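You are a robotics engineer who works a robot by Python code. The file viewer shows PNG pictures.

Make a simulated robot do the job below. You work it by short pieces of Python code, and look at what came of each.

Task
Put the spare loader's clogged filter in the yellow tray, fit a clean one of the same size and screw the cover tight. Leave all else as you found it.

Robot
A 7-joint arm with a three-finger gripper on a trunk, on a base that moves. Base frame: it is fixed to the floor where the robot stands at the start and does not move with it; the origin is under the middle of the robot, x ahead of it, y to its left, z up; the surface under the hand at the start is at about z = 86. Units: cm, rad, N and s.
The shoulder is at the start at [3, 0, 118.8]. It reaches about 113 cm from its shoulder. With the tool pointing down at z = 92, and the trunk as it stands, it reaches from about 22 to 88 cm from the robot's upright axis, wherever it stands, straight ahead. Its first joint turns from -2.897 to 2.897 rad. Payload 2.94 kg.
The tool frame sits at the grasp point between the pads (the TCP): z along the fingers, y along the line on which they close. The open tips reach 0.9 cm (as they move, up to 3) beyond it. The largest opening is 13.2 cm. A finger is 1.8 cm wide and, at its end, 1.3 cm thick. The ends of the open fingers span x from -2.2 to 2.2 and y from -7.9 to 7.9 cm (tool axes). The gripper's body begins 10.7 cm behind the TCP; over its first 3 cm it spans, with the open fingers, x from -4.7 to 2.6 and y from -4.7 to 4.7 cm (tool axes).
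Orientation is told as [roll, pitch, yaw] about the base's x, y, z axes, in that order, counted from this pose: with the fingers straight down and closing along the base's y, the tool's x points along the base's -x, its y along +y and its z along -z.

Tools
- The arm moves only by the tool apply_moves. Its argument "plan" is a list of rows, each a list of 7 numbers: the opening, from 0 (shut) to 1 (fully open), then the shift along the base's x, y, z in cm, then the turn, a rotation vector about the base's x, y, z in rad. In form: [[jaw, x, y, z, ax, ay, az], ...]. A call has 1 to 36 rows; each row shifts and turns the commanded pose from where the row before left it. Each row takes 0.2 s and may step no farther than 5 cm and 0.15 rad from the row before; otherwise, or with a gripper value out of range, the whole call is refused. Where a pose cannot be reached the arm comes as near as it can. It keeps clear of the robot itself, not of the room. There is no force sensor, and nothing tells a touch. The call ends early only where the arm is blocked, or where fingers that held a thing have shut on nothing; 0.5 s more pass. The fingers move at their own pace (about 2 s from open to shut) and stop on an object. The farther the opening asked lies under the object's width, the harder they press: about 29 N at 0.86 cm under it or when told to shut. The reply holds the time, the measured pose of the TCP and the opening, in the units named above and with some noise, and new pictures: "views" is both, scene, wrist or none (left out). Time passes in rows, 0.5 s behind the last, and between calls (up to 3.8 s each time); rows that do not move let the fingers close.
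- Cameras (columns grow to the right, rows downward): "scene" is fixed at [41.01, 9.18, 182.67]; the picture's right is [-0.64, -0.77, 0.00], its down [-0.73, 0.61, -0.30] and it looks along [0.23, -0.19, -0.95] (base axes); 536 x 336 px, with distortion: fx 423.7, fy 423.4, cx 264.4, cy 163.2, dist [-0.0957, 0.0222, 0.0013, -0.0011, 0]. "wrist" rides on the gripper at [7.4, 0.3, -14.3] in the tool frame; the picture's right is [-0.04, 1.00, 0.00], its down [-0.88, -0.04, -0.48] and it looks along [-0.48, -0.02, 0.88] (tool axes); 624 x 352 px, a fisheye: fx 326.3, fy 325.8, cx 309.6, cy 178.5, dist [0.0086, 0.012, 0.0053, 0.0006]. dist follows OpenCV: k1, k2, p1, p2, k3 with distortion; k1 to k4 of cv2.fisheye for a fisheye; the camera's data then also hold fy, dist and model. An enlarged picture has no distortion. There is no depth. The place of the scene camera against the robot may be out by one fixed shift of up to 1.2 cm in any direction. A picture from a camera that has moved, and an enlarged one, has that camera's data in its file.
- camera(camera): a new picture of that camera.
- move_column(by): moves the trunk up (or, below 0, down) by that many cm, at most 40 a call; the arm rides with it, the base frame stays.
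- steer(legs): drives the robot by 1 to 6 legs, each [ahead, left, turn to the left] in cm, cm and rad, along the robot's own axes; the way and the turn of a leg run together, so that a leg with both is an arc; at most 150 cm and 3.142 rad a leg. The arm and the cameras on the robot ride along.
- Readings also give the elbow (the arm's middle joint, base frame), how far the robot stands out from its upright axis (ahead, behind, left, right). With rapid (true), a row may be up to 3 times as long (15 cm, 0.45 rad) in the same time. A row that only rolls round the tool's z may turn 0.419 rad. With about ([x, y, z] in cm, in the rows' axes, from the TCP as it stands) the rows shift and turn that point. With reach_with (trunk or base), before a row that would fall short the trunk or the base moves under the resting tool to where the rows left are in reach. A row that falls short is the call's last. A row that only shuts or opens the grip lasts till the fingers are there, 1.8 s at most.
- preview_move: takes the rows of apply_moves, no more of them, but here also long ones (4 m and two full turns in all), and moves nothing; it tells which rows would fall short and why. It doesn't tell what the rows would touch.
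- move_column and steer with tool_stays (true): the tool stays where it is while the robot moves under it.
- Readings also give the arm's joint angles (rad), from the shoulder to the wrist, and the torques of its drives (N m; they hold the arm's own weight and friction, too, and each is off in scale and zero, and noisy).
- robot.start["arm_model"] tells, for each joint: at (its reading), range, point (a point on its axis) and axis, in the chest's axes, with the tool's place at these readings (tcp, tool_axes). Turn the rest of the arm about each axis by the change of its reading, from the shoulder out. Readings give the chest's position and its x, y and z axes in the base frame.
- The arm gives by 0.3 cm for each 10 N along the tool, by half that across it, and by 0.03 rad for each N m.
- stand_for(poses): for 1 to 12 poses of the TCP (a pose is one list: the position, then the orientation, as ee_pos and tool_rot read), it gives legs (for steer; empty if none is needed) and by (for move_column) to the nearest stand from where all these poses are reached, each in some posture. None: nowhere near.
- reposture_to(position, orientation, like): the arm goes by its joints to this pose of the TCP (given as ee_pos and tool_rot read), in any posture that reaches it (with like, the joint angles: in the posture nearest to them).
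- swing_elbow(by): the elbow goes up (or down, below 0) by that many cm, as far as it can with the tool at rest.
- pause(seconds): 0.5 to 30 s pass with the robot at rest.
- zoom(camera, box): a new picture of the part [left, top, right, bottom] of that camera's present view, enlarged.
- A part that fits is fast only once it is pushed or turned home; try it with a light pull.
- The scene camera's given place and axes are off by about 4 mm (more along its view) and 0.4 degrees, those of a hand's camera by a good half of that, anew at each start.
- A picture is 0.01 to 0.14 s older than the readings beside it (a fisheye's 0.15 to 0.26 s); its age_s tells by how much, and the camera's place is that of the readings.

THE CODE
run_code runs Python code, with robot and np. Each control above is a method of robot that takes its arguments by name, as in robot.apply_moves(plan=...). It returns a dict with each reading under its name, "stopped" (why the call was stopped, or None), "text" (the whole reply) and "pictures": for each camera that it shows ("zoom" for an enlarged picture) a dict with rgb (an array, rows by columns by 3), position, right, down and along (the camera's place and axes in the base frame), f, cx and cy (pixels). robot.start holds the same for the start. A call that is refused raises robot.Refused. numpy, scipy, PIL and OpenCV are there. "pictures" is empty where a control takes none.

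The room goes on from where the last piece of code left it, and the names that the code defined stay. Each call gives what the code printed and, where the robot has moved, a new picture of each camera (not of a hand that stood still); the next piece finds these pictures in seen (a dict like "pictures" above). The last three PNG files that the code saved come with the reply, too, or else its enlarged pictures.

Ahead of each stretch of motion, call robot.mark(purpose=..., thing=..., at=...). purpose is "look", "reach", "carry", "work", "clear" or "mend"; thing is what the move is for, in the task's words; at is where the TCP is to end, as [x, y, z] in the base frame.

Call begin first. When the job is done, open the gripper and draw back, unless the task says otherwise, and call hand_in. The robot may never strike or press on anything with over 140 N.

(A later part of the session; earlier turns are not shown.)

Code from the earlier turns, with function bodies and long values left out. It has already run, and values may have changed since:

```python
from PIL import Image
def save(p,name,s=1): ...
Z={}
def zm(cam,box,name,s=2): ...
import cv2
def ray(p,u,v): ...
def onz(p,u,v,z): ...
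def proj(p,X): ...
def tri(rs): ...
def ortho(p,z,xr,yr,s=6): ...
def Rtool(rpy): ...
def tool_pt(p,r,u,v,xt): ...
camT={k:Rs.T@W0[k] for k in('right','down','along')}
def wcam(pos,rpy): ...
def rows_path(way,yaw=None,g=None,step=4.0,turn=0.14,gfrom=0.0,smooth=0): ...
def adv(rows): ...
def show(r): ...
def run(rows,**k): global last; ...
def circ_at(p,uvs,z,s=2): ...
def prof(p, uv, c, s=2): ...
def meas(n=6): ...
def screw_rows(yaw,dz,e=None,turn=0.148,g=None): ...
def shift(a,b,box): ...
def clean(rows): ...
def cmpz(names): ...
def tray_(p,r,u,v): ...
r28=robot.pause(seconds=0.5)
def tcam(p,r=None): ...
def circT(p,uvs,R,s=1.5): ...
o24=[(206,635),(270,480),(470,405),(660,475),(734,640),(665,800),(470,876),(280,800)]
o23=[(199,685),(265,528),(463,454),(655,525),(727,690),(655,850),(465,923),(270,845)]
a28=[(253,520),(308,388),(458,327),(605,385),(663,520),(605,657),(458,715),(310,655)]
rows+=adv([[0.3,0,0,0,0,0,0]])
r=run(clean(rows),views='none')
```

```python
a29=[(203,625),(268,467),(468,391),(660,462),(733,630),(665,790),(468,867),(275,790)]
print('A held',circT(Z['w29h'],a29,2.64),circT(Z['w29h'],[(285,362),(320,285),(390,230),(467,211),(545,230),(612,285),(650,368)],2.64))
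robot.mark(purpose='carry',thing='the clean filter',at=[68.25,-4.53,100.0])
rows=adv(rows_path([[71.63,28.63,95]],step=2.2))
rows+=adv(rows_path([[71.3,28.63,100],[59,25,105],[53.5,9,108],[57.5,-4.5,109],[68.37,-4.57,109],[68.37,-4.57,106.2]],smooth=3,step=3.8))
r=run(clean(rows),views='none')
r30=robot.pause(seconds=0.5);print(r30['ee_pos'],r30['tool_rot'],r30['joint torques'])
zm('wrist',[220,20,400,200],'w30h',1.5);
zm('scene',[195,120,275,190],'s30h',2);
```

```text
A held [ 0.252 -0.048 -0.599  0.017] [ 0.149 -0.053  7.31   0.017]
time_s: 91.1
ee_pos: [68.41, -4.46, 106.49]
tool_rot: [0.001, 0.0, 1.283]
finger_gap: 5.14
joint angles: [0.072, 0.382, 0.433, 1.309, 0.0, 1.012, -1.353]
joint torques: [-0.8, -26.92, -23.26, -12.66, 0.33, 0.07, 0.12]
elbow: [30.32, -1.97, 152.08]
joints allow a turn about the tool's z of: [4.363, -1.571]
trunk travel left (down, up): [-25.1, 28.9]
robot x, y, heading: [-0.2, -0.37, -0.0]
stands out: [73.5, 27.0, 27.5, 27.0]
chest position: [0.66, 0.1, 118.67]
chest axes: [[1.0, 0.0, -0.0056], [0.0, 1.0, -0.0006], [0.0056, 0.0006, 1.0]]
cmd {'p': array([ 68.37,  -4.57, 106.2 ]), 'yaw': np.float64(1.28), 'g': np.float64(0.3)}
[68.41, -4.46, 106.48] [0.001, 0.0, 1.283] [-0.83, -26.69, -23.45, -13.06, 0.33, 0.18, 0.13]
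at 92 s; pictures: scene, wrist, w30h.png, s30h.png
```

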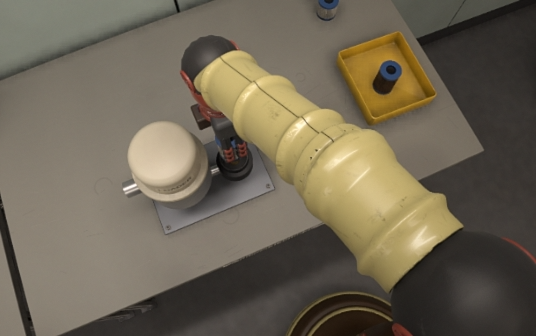

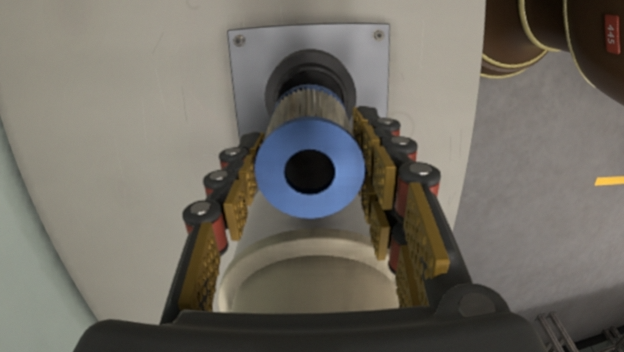

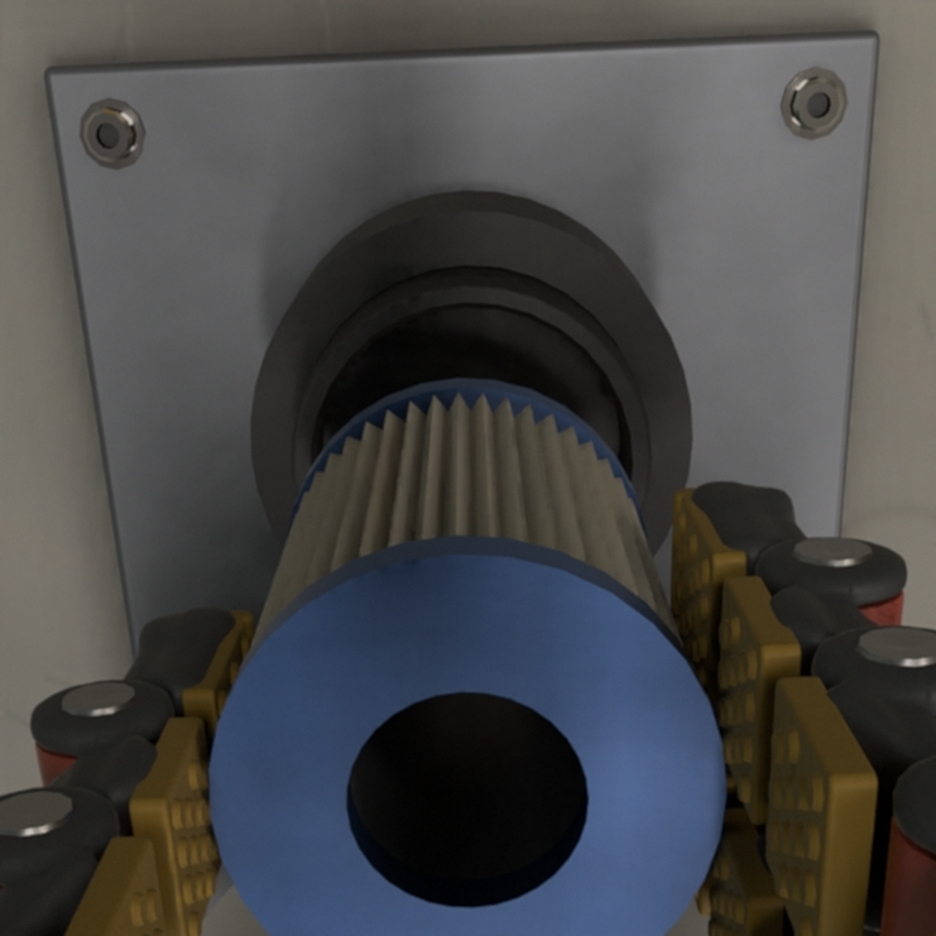

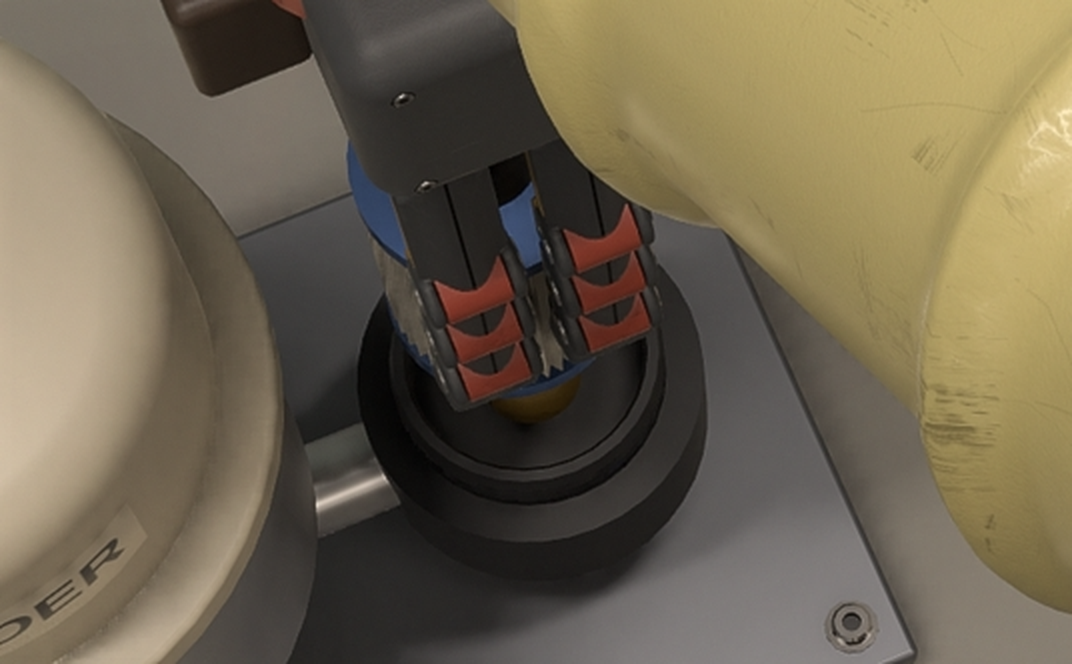

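```python
print('filter bot',circT(Z['w30h'],[(293,515),(328,447),(392,397),(468,379),(545,397),(605,447),(640,515)],2.64))
print('base top now',circT(Z['w30h'],[(252,440),(275,525),(320,272),(390,225),(470,210),(560,228),(630,282),(692,430),(668,530)],4.15))
print('base top w23',circT(Z['w23h'],[(183,440),(210,560),(290,218),(370,176),(462,161),(560,178),(650,232),(745,430),(715,560)],4.15))
print('base top w25',circT(Z['w25h'],[(200,360),(212,440),(300,150),(380,106),(465,93),(560,110),(650,165),(728,310)],4.15))
for z in (98.3,98.7,99.1):print(z,circ_at(Z['s30h'],[(386,290),(397,330),(425,370),(520,395),(560,386),(594,363)],z))
```

```text
filter bot [ 0.11  -0.053  7.54   0.014]
base top now [ 0.064  0.058 14.453  0.023]
base top w23 [ 0.002 -0.116  7.601  0.019]
base top w25 [-0.103 -0.082  9.32   0.014]
98.3 [68.092 -4.529  2.736  0.022]
98.7 [67.964 -4.464  2.723  0.022]
99.1 [67.835 -4.399  2.71   0.022]
at 92 s; pictures: none, as the robot has not moved
```

```python
rows=adv(rows_path([[68.29,-4.58,105.5]],step=0.8))
rows+=adv(rows_path([[68.30,-4.58,103.9]],step=0.55))
r=run(clean(rows),views='none');r31=r
if r['stopped'] is None and r['ee_pos'][2]<104.35:
    r=run(clean(adv(rows_path([[68.33,-4.57,100.0]],step=0.8))),views='none');r32=r
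zm('wrist',[220,50,400,230],'w32h',1.5);
```

```text
time_s: 92.7
ee_pos: [68.3, -4.54, 104.2]
tool_rot: [-0.001, 0.004, 1.281]
finger_gap: 5.14
joint angles: [0.068, 0.396, 0.454, 1.316, -0.003, 0.97, -1.347]
joint torques: [-1.61, -27.4, -23.09, -12.6, 0.74, 0.16, 0.15]
elbow: [30.91, -1.95, 150.99]
joints allow a turn about the tool's z of: [4.363, -1.571]
trunk travel left (down, up): [-25.1, 28.9]
robot x, y, heading: [-0.2, -0.37, -0.0]
stands out: [73.5, 27.0, 27.5, 27.0]
chest position: [0.67, 0.06, 118.67]
chest axes: [[1.0, -0.0001, -0.0056], [0.0001, 1.0, -0.0003], [0.0056, 0.0003, 1.0]]
cmd {'p': array([ 68.3 ,  -4.58, 103.9 ]), 'yaw': np.float64(1.28), 'g': np.float64(0.3)}
time_s: 94.2
ee_pos: [68.34, -4.53, 100.16]
tool_rot: [0.001, 0.003, 1.281]
finger_gap: 5.14
joint angles: [0.07, 0.433, 0.482, 1.318, 0.0, 0.906, -1.351]
joint torques: [-1.42, -28.08, -24.18, -12.62, 0.65, -0.05, 0.11]
elbow: [32.37, -1.95, 149.28]
joints allow a turn about the tool's z of: [4.363, -1.571]
trunk travel left (down, up): [-25.1, 28.9]
robot x, y, heading: [-0.2, -0.37, -0.0]
stands out: [73.7, 27.0, 27.5, 27.0]
chest position: [0.66, 0.07, 118.67]
chest axes: [[1.0, 0.0, -0.0056], [0.0, 1.0, -0.0004], [0.0056, 0.0004, 1.0]]
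cmd {'p': array([ 68.33,  -4.57, 100.  ]), 'yaw': np.float64(1.28), 'g': np.float64(0.3)}
at 94 s; pictures: scene, wrist, w32h.png
```

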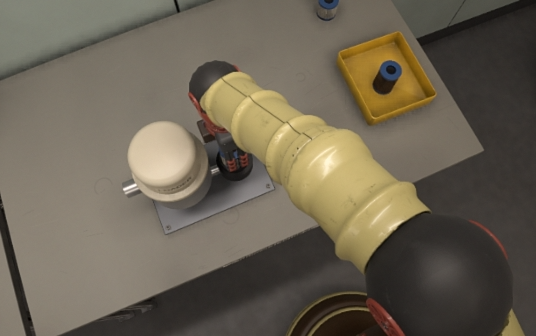

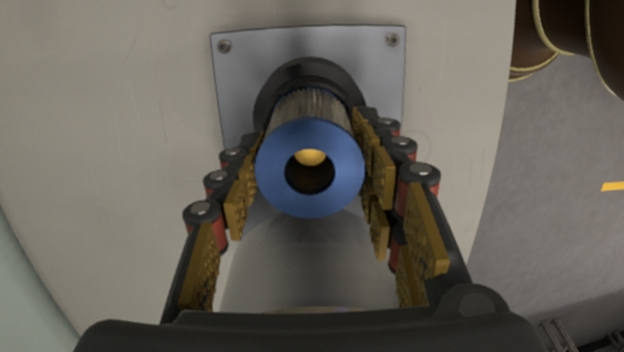

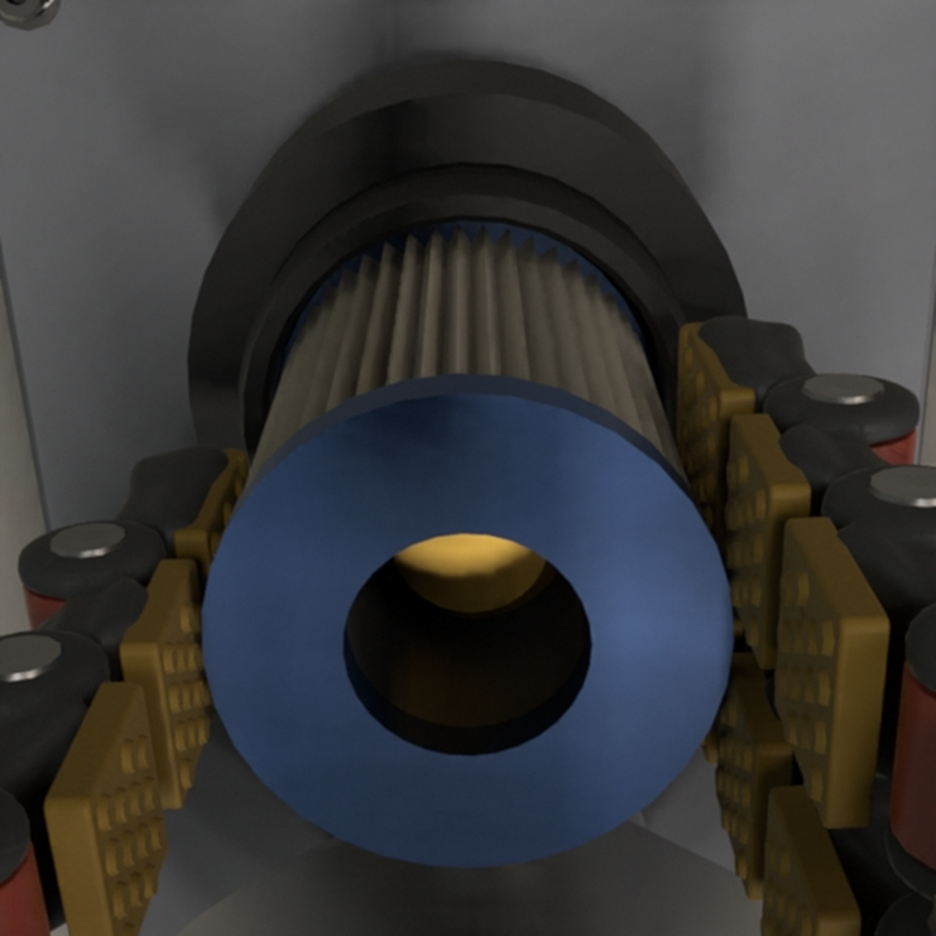

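```python
robot.mark(purpose='work',thing='the clean filter',at=[68.3,-4.53,100.0])
r=run(clean(adv(rows_path([[68.31,-4.57,99.0]],step=0.25))),views='none');r33=r
zm('wrist',[220,50,400,230],'w33h',1.5);
r=run(clean(adv(rows_path([[68.31,-4.57,100.1]],step=0.4))+[[0.3,0,0,0,0,0,0]]),views='none');r34=r
zm('wrist',[220,50,400,230],'w34h',1.5);
```

```text
time_s: 95.3
ee_pos: [68.33, -4.51, 100.07]
tool_rot: [-0.001, 0.002, 1.281]
finger_gap: 5.14
joint angles: [0.07, 0.445, 0.478, 1.306, 0.0, 0.913, -1.351]
joint torques: [-2.86, -18.3, -16.62, -9.71, 0.87, -1.28, 0.22]
elbow: [32.74, -2.12, 149.18]
joints allow a turn about the tool's z of: [4.363, -1.571]
trunk travel left (down, up): [-25.1, 28.9]
robot x, y, heading: [-0.2, -0.37, -0.0]
stands out: [73.7, 27.0, 27.4, 27.0]
chest position: [0.46, 0.06, 118.66]
chest axes: [[1.0, -0.0001, -0.003], [0.0001, 1.0, -0.0002], [0.003, 0.0002, 1.0]]
cmd {'p': array([68.31, -4.57, 99.  ]), 'yaw': np.float64(1.28), 'g': np.float64(0.3)}
time_s: 96.4
ee_pos: [68.38, -4.45, 100.47]
tool_rot: [-0.001, 0.004, 1.281]
finger_gap: 5.14
joint angles: [0.07, 0.433, 0.48, 1.316, -0.002, 0.911, -1.347]
joint torques: [-2.78, -28.13, -24.42, -13.01, 0.8, -0.21, 0.21]
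elbow: [32.54, -2.08, 149.41]
joints allow a turn about the tool's z of: [4.363, -1.571]
trunk travel left (down, up): [-25.1, 28.9]
robot x, y, heading: [-0.2, -0.37, -0.0]
stands out: [73.7, 27.0, 27.4, 27.0]
chest position: [0.52, -0.0, 118.67]
chest axes: [[1.0, 0.0, -0.0053], [0.0, 1.0, -0.0001], [0.0053, 0.0001, 1.0]]
cmd {'p': array([ 68.31,  -4.57, 100.1 ]), 'yaw': np.float64(1.28), 'g': np.float64(0.3)}
at 96 s; pictures: scene, wrist, w33h.png, w34h.png
```

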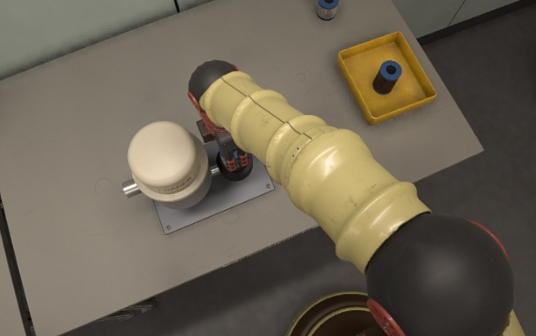

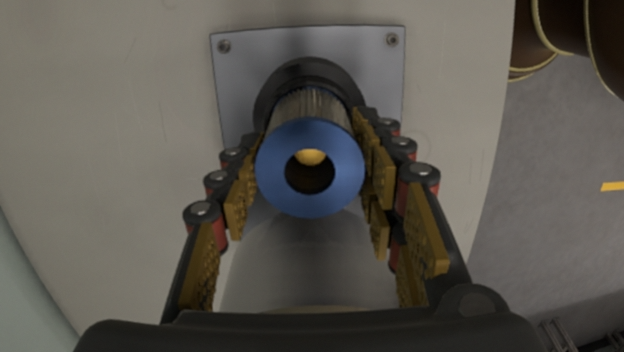

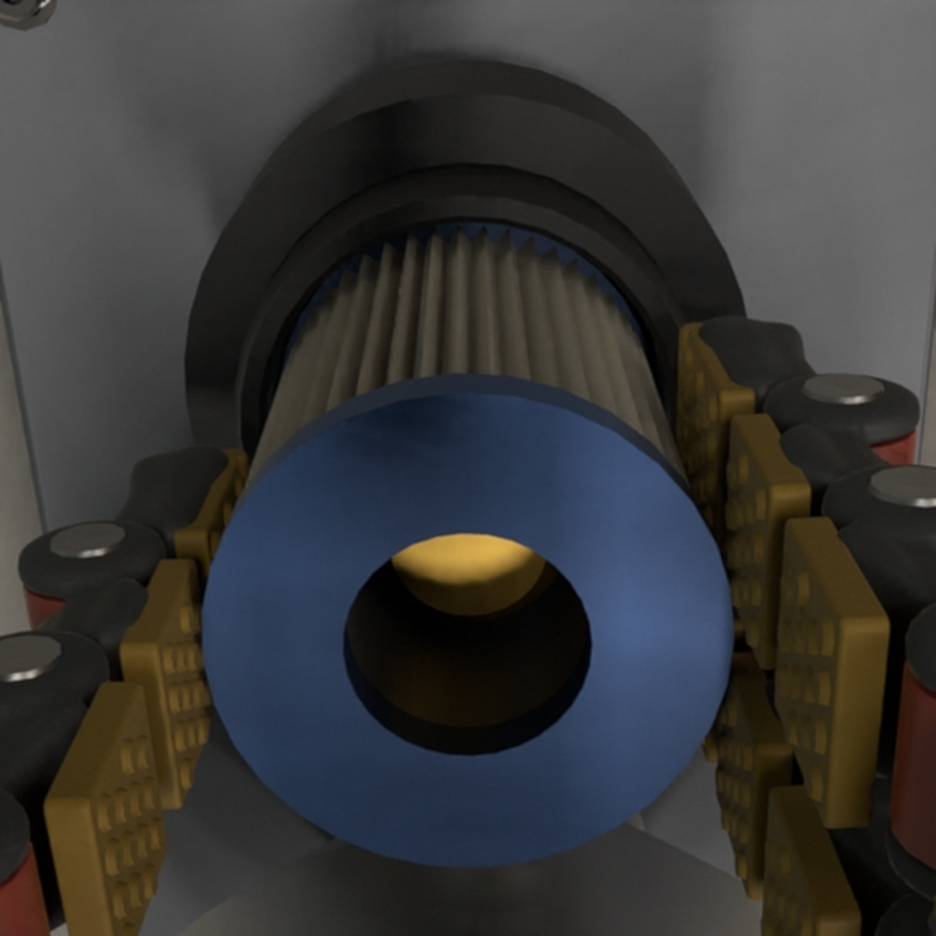

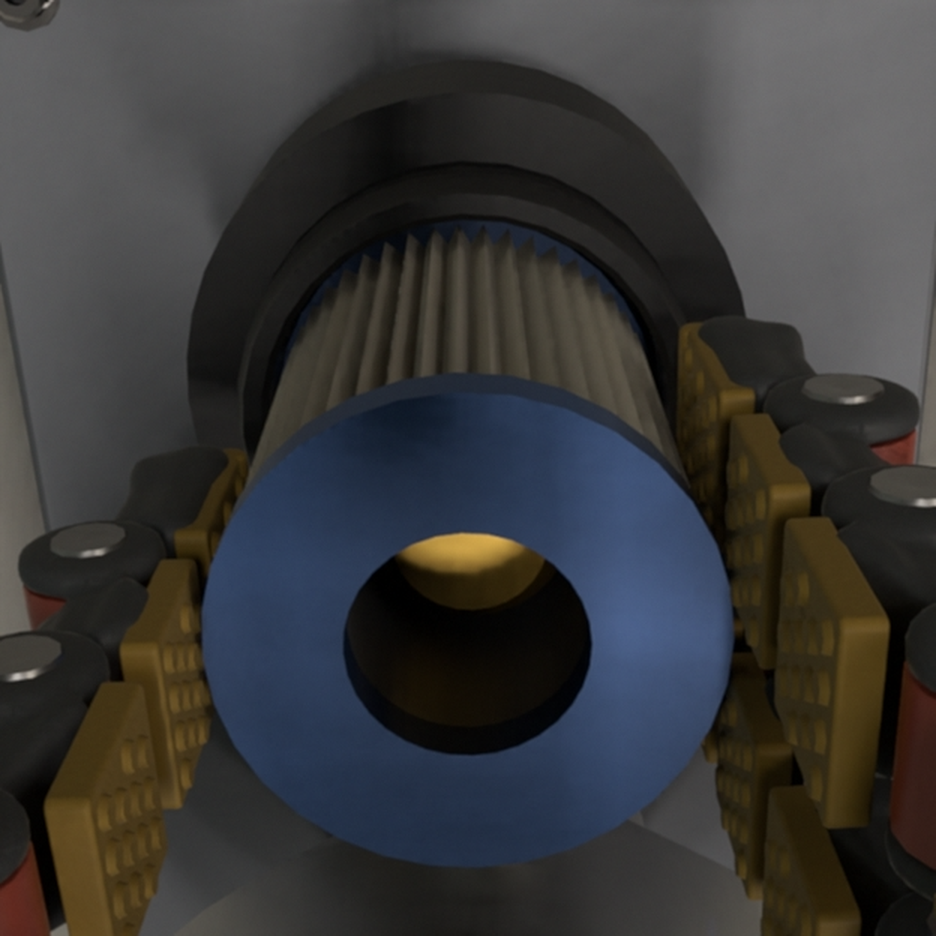

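```python
r=run(clean(adv(rows_path([[68.31,-4.6,99.7]],step=0.4))+adv(rows_path([[68.42,-4.62,98.0]],step=0.35))+[[0.3,0,0,0,0,0,0]]),views='none');r35=r
zm('wrist',[220,50,400,230],'w35h',1.5);
r=run(clean(adv(rows_path([[68.31,-4.6,100.05]],step=0.5))+[[0.3,0,0,0,0,0,0]]),views='none');r36=r
zm('wrist',[220,50,400,230],'w36h',1.5);
```

```text
time_s: 98.1
ee_pos: [68.5, -4.52, 99.0]
tool_rot: [0.005, 0.003, 1.284]
finger_gap: 5.14
joint angles: [0.07, 0.463, 0.482, 1.297, 0.0, 0.904, -1.351]
joint torques: [-0.61, -18.2, -16.05, -10.04, 0.16, -2.41, 0.25]
elbow: [33.36, -2.23, 148.42]
joints allow a turn about the tool's z of: [4.363, -1.571]
trunk travel left (down, up): [-25.1, 28.9]
robot x, y, heading: [-0.21, -0.37, -0.0]
stands out: [73.9, 27.0, 27.6, 27.0]
chest position: [0.17, 0.15, 118.7]
chest axes: [[1.0, 0.0002, -0.0021], [-0.0002, 1.0, -0.0009], [0.0021, 0.0009, 1.0]]
cmd {'p': array([68.42, -4.62, 98.  ]), 'yaw': np.float64(1.28), 'g': np.float64(0.3)}
time_s: 99.6
ee_pos: [68.38, -4.45, 100.14]
tool_rot: [0.001, 0.0, 1.282]
finger_gap: 5.14
joint angles: [0.07, 0.435, 0.48, 1.314, 0.002, 0.909, -1.353]
joint torques: [-0.18, -28.36, -23.97, -13.01, 0.0, -0.37, 0.17]
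elbow: [32.77, -2.06, 149.37]
joints allow a turn about the tool's z of: [4.363, -1.571]
trunk travel left (down, up): [-25.1, 28.9]
robot x, y, heading: [-0.2, -0.37, -0.0]
stands out: [73.8, 27.0, 27.5, 27.0]
chest position: [0.67, 0.12, 118.67]
chest axes: [[1.0, 0.0, -0.0055], [0.0, 1.0, -0.0008], [0.0055, 0.0008, 1.0]]
cmd {'p': array([ 68.31,  -4.6 , 100.05]), 'yaw': np.float64(1.28), 'g': np.float64(0.3)}
at 100 s; pictures: scene, wrist, w35h.png, w36h.png
```

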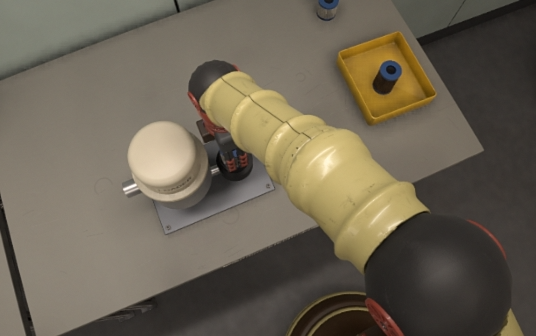

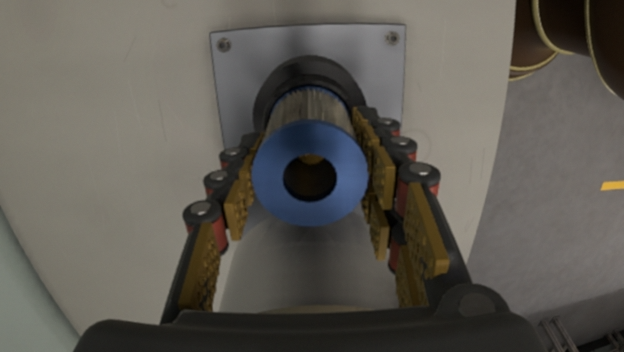

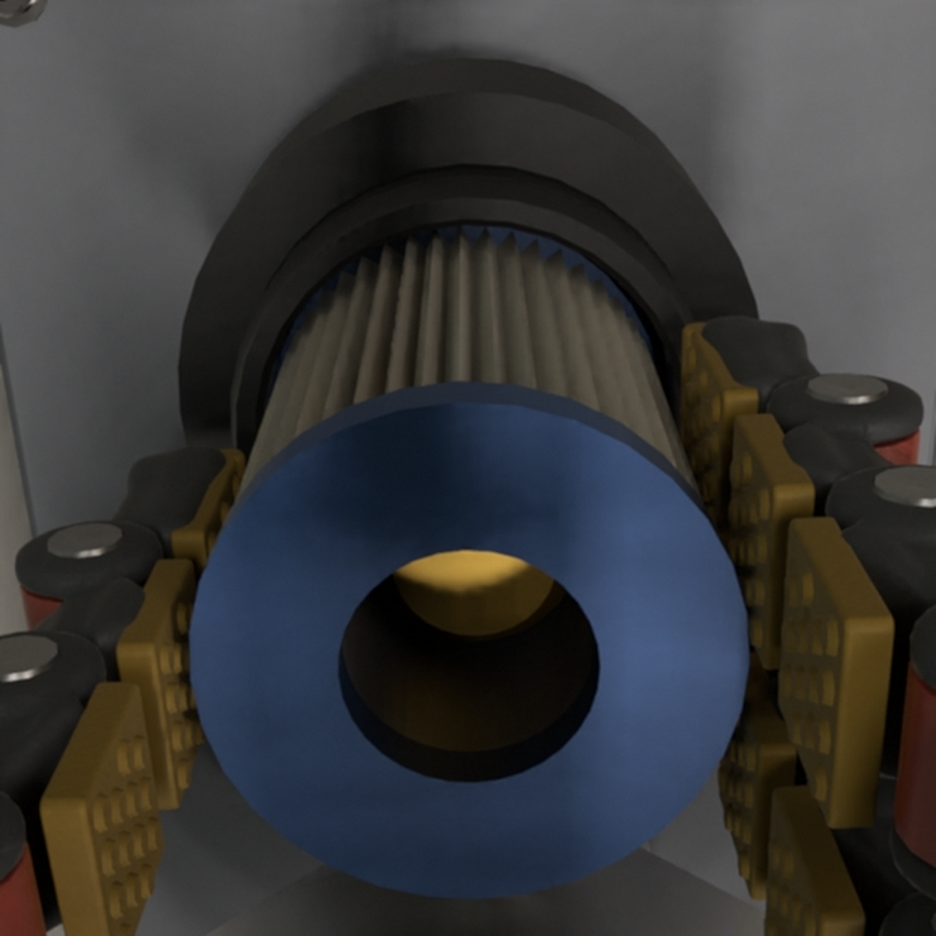

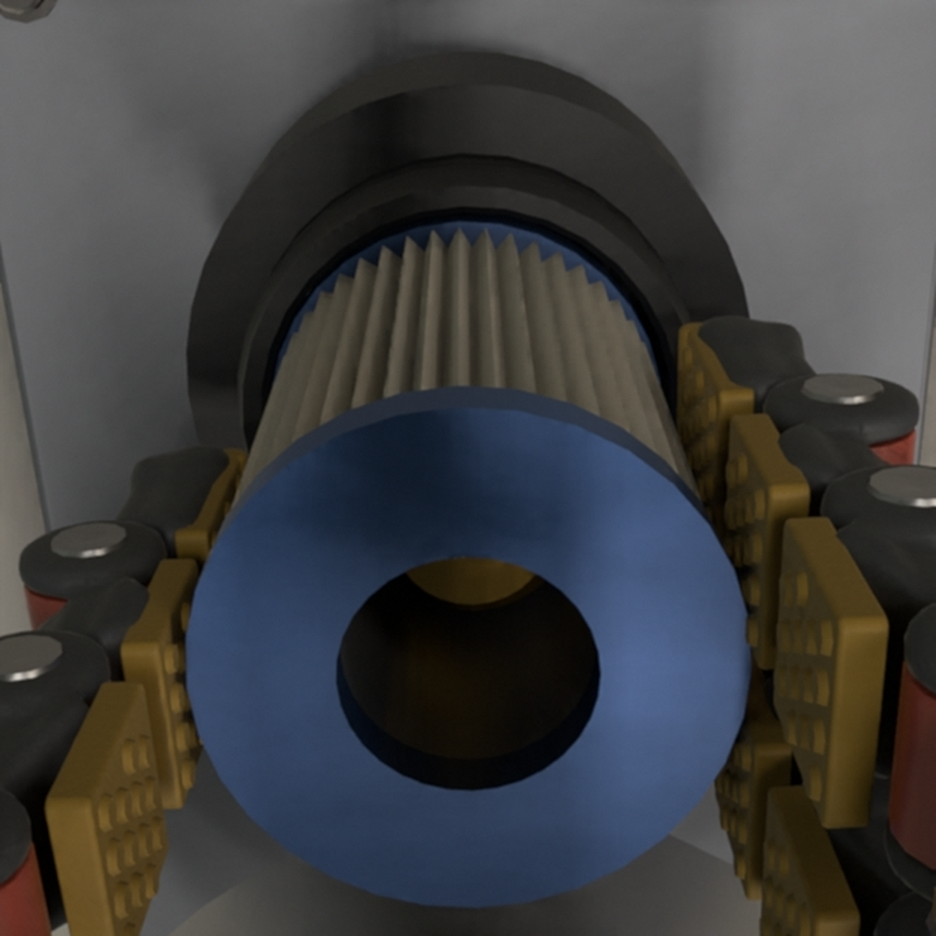

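```python
r=run(clean(adv(rows_path([[68.3,-4.6,98.45]],step=0.4))),views='none');r37=r
robot.mark(purpose='clear',thing='the clean filter',at=[68.3,-4.6,106])
r=run(adv([[0.55,0,0,0,0,0,0]]),views='none');r38=r
zm('wrist',[220,50,400,230],'w38h',1.5);
for y in (2.065,2.5,2.85):
    print(y,robot.preview_move(plan=[[0.55,0,0,8,0,0,0],[0.55,-15.3,-14.4,0,0,0,y-1.28],[0.55,0,0,-8,0,0,0]])['text'])
```

```text
time_s: 100.8
ee_pos: [68.24, -4.49, 99.1]
tool_rot: [0.003, 0.001, 1.28]
finger_gap: 5.14
joint angles: [0.07, 0.45, 0.485, 1.309, 0.0, 0.895, -1.351]
joint torques: [-1.48, -22.16, -18.76, -10.37, 0.34, -0.48, 0.19]
elbow: [32.95, -2.07, 148.89]
joints allow a turn about the tool's z of: [4.363, -1.571]
trunk travel left (down, up): [-25.1, 28.9]
robot x, y, heading: [-0.2, -0.37, -0.0]
stands out: [73.8, 27.0, 27.5, 27.0]
chest position: [0.46, 0.06, 118.68]
chest axes: [[1.0, 0.0, -0.0046], [0.0, 1.0, -0.0007], [0.0046, 0.0007, 1.0]]
cmd {'p': array([68.3 , -4.6 , 98.45]), 'yaw': np.float64(1.28), 'g': np.float64(0.3)}
time_s: 102.6
ee_pos: [68.2, -4.44, 98.76]
tool_rot: [0.003, 0.0, 1.28]
finger_gap: 7.26
joint angles: [0.07, 0.447, 0.49, 1.316, 0.0, 0.887, -1.351]
joint torques: [-0.58, -27.47, -23.15, -11.95, 0.3, 0.08, 0.12]
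elbow: [32.95, -2.07, 148.89]
joints allow a turn about the tool's z of: [4.363, -1.571]
trunk travel left (down, up): [-25.1, 28.9]
robot x, y, heading: [-0.2, -0.37, -0.0]
stands out: [73.9, 27.0, 27.5, 27.0]
chest position: [0.65, -0.01, 118.59]
chest axes: [[1.0, 0.0, -0.0055], [0.0, 1.0, -0.0006], [0.0055, 0.0006, 1.0]]
cmd {'p': array([68.3 , -4.6 , 98.45]), 'yaw': np.float64(1.28), 'g': np.float64(0.55)}
2.065 every row is in reach
2.5 every row is in reach
2.85 would fall short: row 2, 3 (row 2: joint 7 at its end (1 is at the shoulder); short by 2.1 cm and 0.157 rad; the last pose is in reach with the trunk moved by 25.0 cm; with reach_with the robot looks for a place from which the rows are in reach)
at 103 s; pictures: scene, wrist, w38h.png
```

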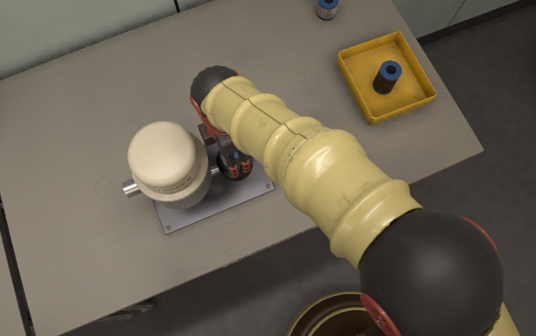

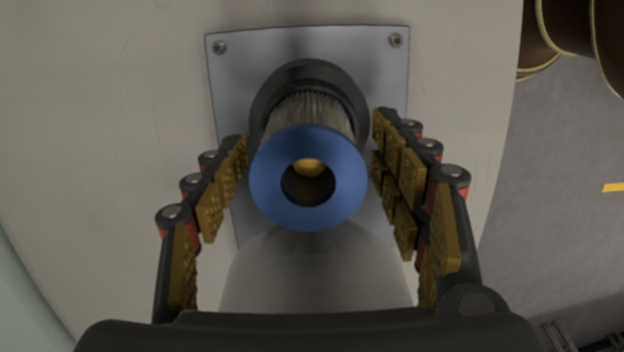

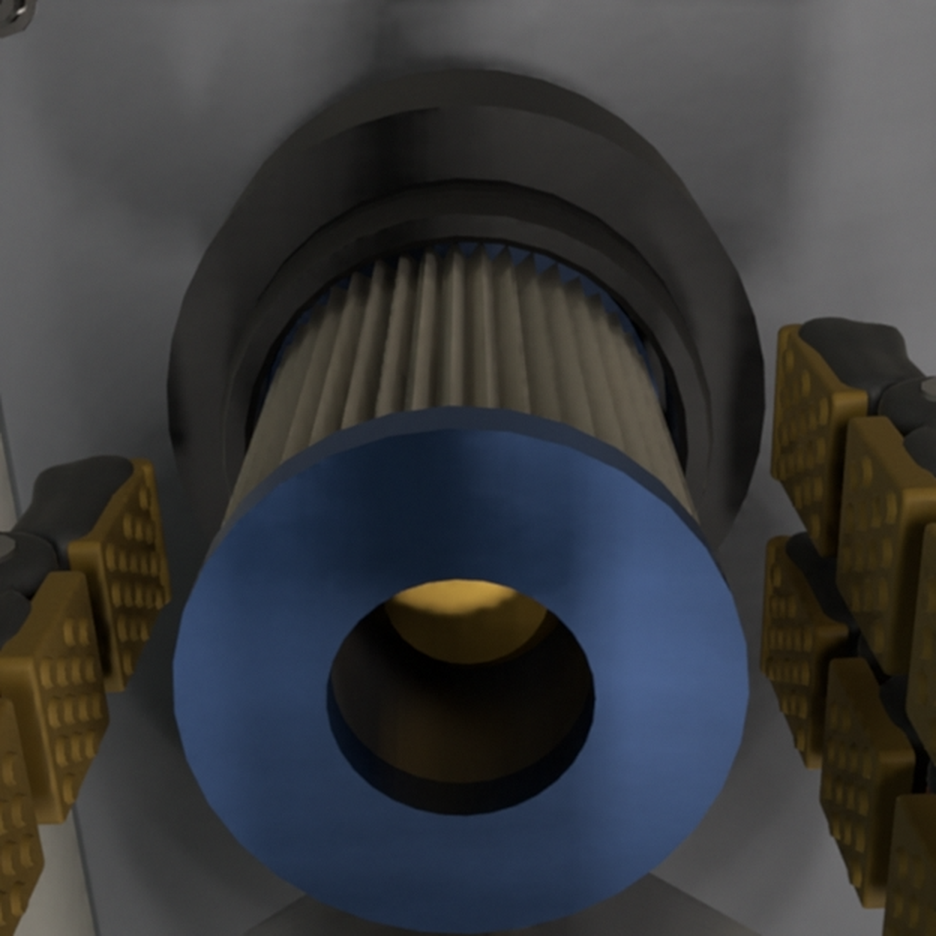

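```python
robot.mark(purpose='reach',thing='the cover',at=[52.96,-18.92,98.4])
rows=adv(rows_path([[68.3,-4.6,102]],step=1.8))
rows+=adv(rows_path([[68.3,-4.6,107],[61,-12,106.8],[53,-19,104],[53,-19,100]],smooth=2,step=3.0,g=0.47,gfrom=0.3))
rows+=adv(rows_path([[53,-19,98.15]],step=1.0))
r=run(clean(rows),views='none');r39=r
zm('wrist',[220,40,400,220],'w39h',1.5);
zm('scene',[195,120,275,190],'s39h',2);
def blue_c(p):
    a=np.asarray(p['rgb']).astype(float);m=((a[...,2]-a[...,0])>40)&(a[...,2]>110)
    n,l,st,ce=cv2.connectedComponentsWithStats(m.astype('uint8'));i=1+np.argmax(st[1:,4]);return ce[i],st[i]
print(blue_c(Z['s19h']),blue_c(Z['s39h']))
```

```text
time_s: 106.4
ee_pos: [52.77, -18.89, 98.64]
tool_rot: [-0.001, 0.003, 1.281]
finger_gap: 6.26
joint angles: [0.365, 0.166, 0.611, 1.642, 0.0, 0.719, -1.646]
joint torques: [-1.24, -20.44, -20.24, -10.56, 0.22, 0.07, 0.2]
elbow: [23.78, -8.19, 153.91]
joints allow a turn about the tool's z of: [4.538, -1.222]
trunk travel left (down, up): [-25.1, 28.9]
robot x, y, heading: [-0.2, -0.37, -0.0]
stands out: [59.2, 27.0, 27.3, 28.3]
chest position: [0.59, -0.04, 118.67]
chest axes: [[1.0, 0.0, -0.0042], [0.0, 1.0, 0.0005], [0.0042, -0.0005, 1.0]]
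cmd {'p': array([ 53.  , -19.  ,  98.15]), 'yaw': np.float64(1.28), 'g': np.float64(0.47)}
(array([251.887, 130.935]), array([ 192,   74,  121,  115, 8415], dtype=int32)) (array([251.622, 129.855]), array([ 191,   73,  122,  115, 8419], dtype=int32))
at 106 s; pictures: scene, wrist, w39h.png, s39h.png
```

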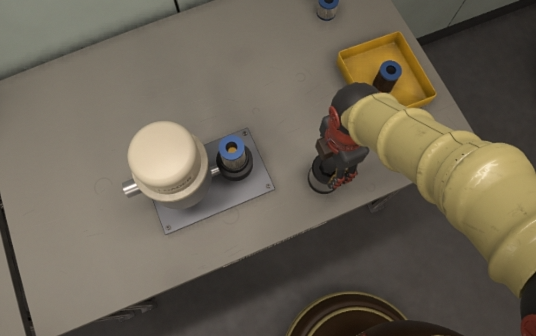

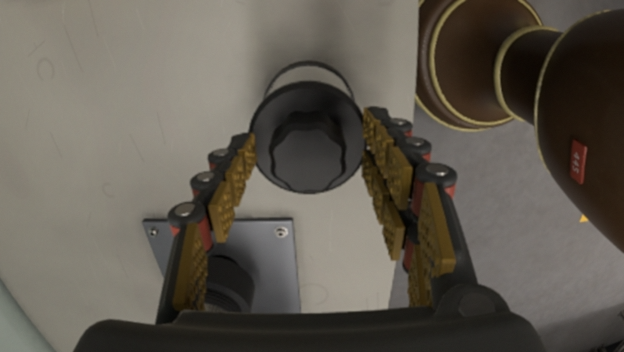

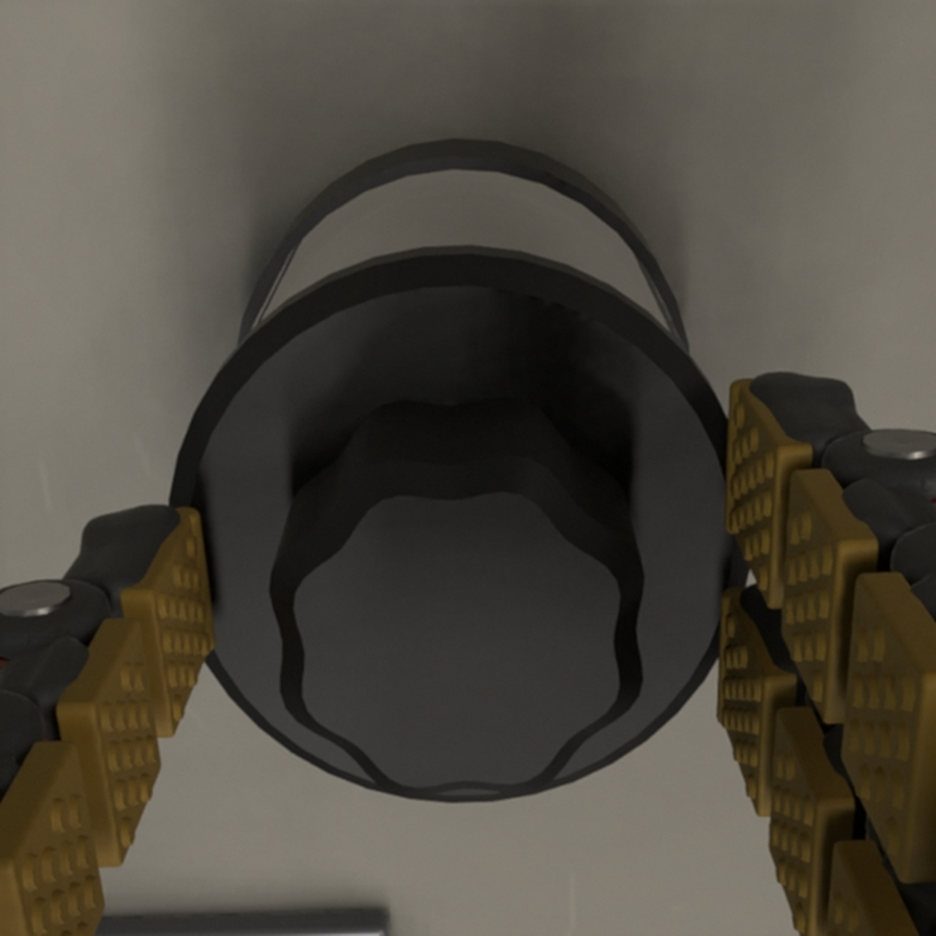

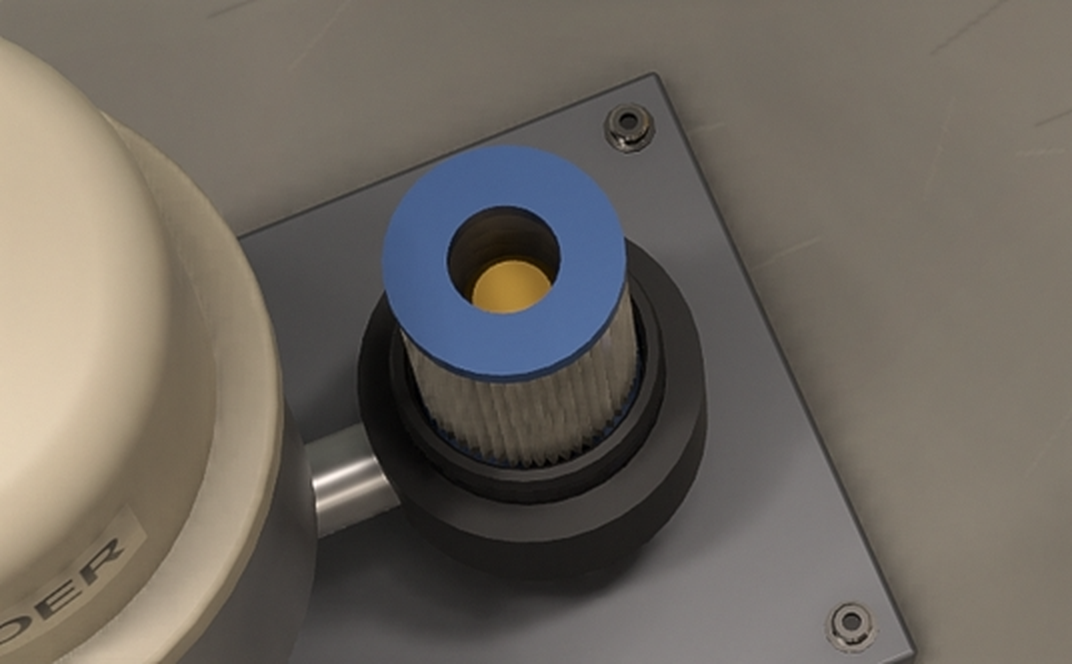

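```python
r=run(adv([[0.2,0,0,0,0,0,0]]),views='none');r40=r
assert 3.8<r['finger_gap']<4.1
robot.mark(purpose='carry',thing='the cover',at=[68.25,-4.66,106.7])
rows=adv(rows_path([[53,-19,100]],step=1.9))
rows+=adv(rows_path([[53,-19,110],[60,-13,117.5],[68.33,-4.7,118],[68.33,-4.7,114.6]],yaw=2.85,smooth=2,step=3.0))
r=run(clean(rows),views='none')
r41=robot.pause(seconds=0.5);print(r41['ee_pos'],r41['tool_rot'],r41['joint torques'])
zm('wrist',[220,40,400,220],'w41h',1.5);
zm('wrist',[250,20,370,140],'w41b',1.5);
zm('scene',[190,110,275,195],'s41h',2);
```

```text
time_s: 107.8
ee_pos: [52.81, -18.87, 98.69]
tool_rot: [0.001, 0.003, 1.281]
finger_gap: 3.99
joint angles: [0.363, 0.166, 0.611, 1.641, 0.0, 0.721, -1.644]
joint torques: [-0.78, -20.58, -20.2, -10.07, 0.3, 0.18, 0.1]
elbow: [23.73, -7.96, 153.91]
joints allow a turn about the tool's z of: [4.538, -1.222]
trunk travel left (down, up): [-25.1, 28.9]
robot x, y, heading: [-0.2, -0.37, -0.0]
stands out: [59.2, 27.0, 27.3, 28.2]
chest position: [0.59, -0.04, 118.67]
chest axes: [[1.0, 0.0, -0.0042], [0.0, 1.0, 0.0005], [0.0042, -0.0005, 1.0]]
cmd {'p': array([ 53.  , -19.  ,  98.15]), 'yaw': np.float64(1.28), 'g': np.float64(0.2)}
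time_s: 111.5
ee_pos: [68.3, -4.62, 114.93]
tool_rot: [0.002, -0.006, 2.854]
finger_gap: 3.99
joint angles: [0.072, 0.347, 0.354, 1.264, 0.0, 1.175, -2.925]
joint torques: [-0.69, -26.24, -23.99, -14.17, 0.33, 0.11, 0.11]
elbow: [28.0, -1.72, 153.98]
joints allow a turn about the tool's z of: [5.934, 0.0]
trunk travel left (down, up): [-25.1, 28.9]
robot x, y, heading: [-0.2, -0.37, -0.0]
stands out: [77.9, 27.0, 27.5, 27.0]
chest position: [0.61, 0.06, 118.7]
chest axes: [[1.0, 0.0, -0.0055], [0.0, 1.0, -0.0006], [0.0055, 0.0006, 1.0]]
cmd {'p': array([ 68.33,  -4.7 , 114.6 ]), 'yaw': np.float64(2.85), 'g': np.float64(0.2)}
[68.29, -4.63, 114.93] [0.002, -0.005, 2.854] [-0.86, -26.37, -23.93, -14.22, 0.25, 0.12, 0.15]
at 112 s; pictures: scene, wrist, w41h.png, w41b.png, s41h.png
```

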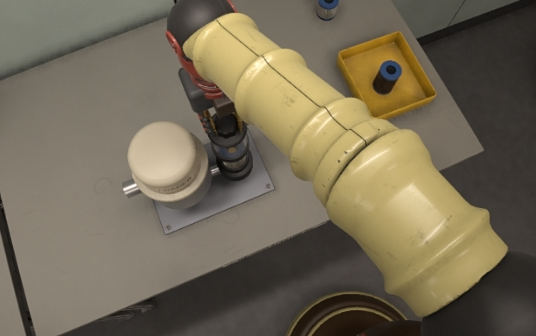

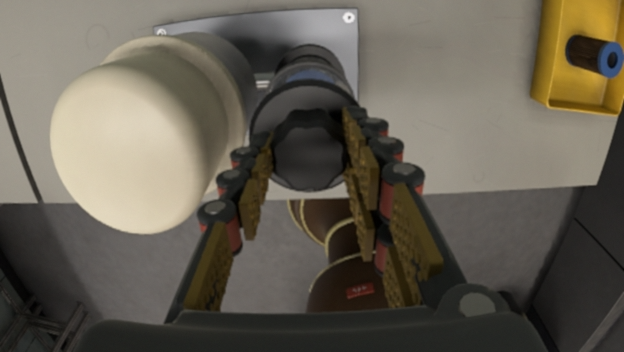

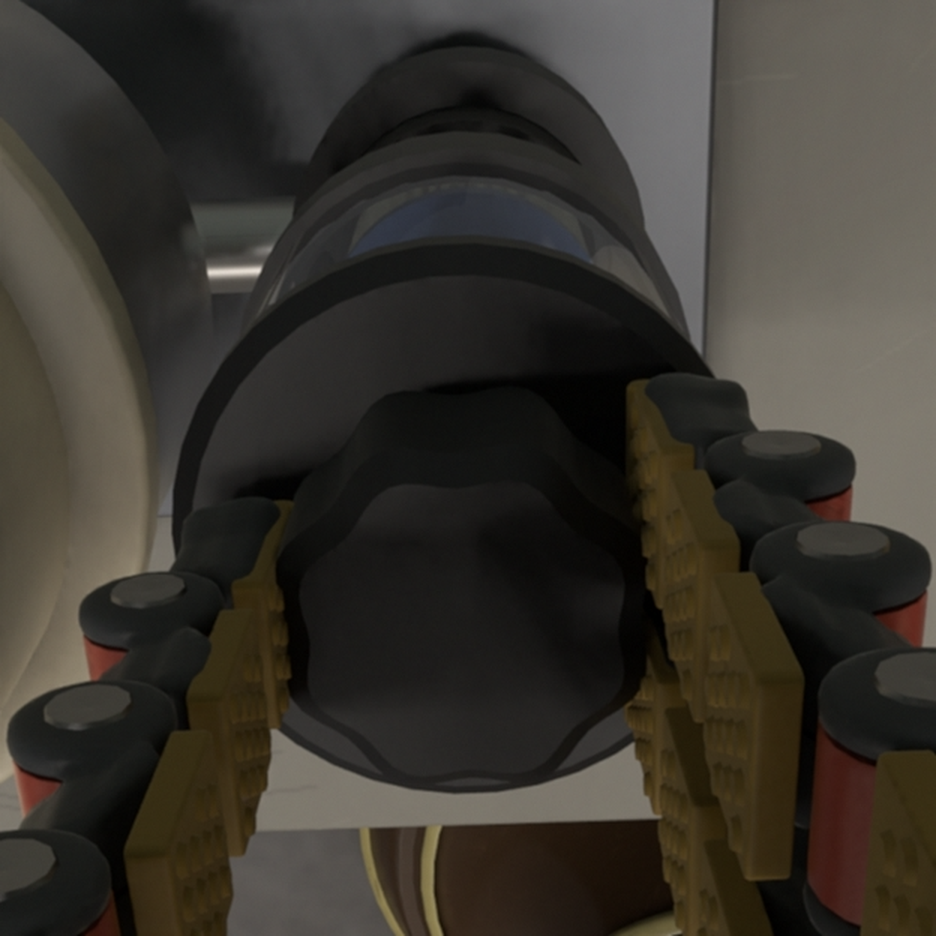

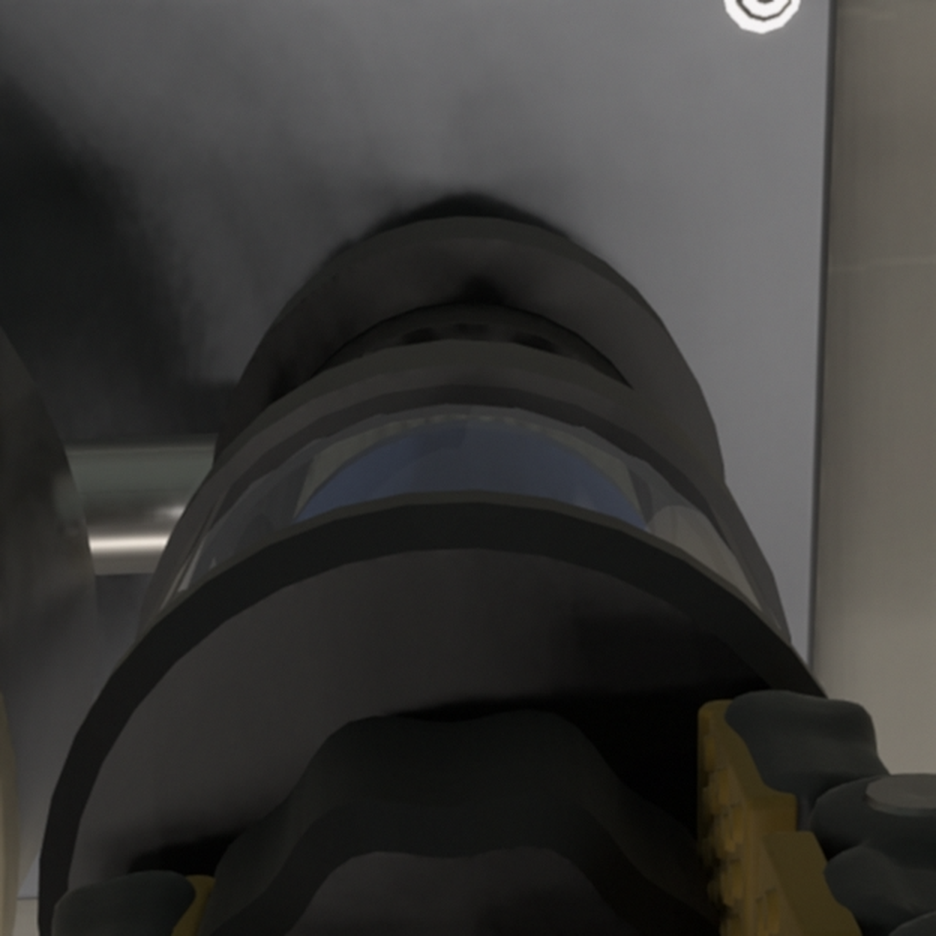

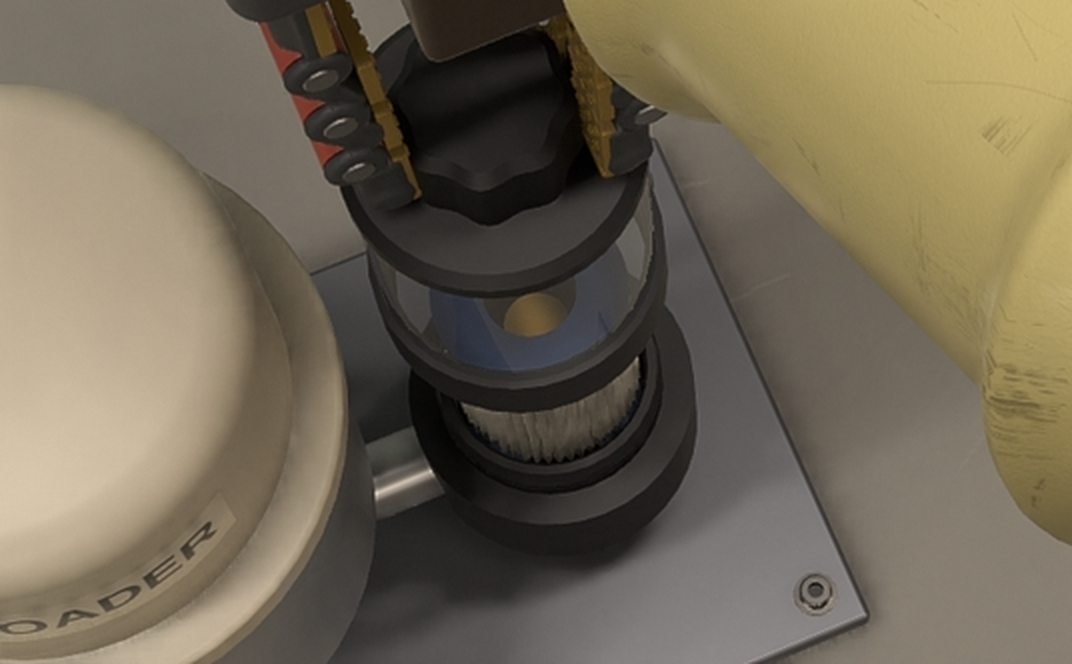

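```python
r=run(clean(adv(rows_path([[68.32,-4.68,108.0]],step=1.4))+adv(rows_path([[68.33,-4.66,106.95]],step=0.55))),views='none');r42=r
zm('scene',[190,110,275,195],'s42h',2);
a=[np.clip(np.asarray(Z[n]['rgb']).astype(float)[130:290,180:360]*2.5,0,255).astype('uint8') for n in('s17h','s18h','s42h')]
Image.fromarray(cv2.resize(np.hstack(a),None,fx=2.8,fy=2.8,interpolation=cv2.INTER_CUBIC)).save('cmp.png')
```

```text
time_s: 114.4
ee_pos: [68.28, -4.58, 107.12]
tool_rot: [0.002, -0.005, 2.854]
finger_gap: 3.99
joint angles: [0.072, 0.38, 0.422, 1.306, 0.0, 1.033, -2.923]
joint torques: [-1.06, -27.68, -23.73, -13.11, 0.29, 0.05, 0.17]
elbow: [30.39, -1.94, 152.03]
joints allow a turn about the tool's z of: [5.934, 0.0]
trunk travel left (down, up): [-25.1, 28.9]
robot x, y, heading: [-0.2, -0.37, -0.0]
stands out: [77.8, 27.0, 27.5, 27.0]
chest position: [0.62, 0.06, 118.7]
chest axes: [[1.0, 0.0, -0.0056], [0.0, 1.0, -0.0006], [0.0056, 0.0006, 1.0]]
cmd {'p': array([ 68.33,  -4.66, 106.95]), 'yaw': np.float64(2.85), 'g': np.float64(0.2)}
at 114 s; pictures: scene, wrist, s42h.png, cmp.png
```

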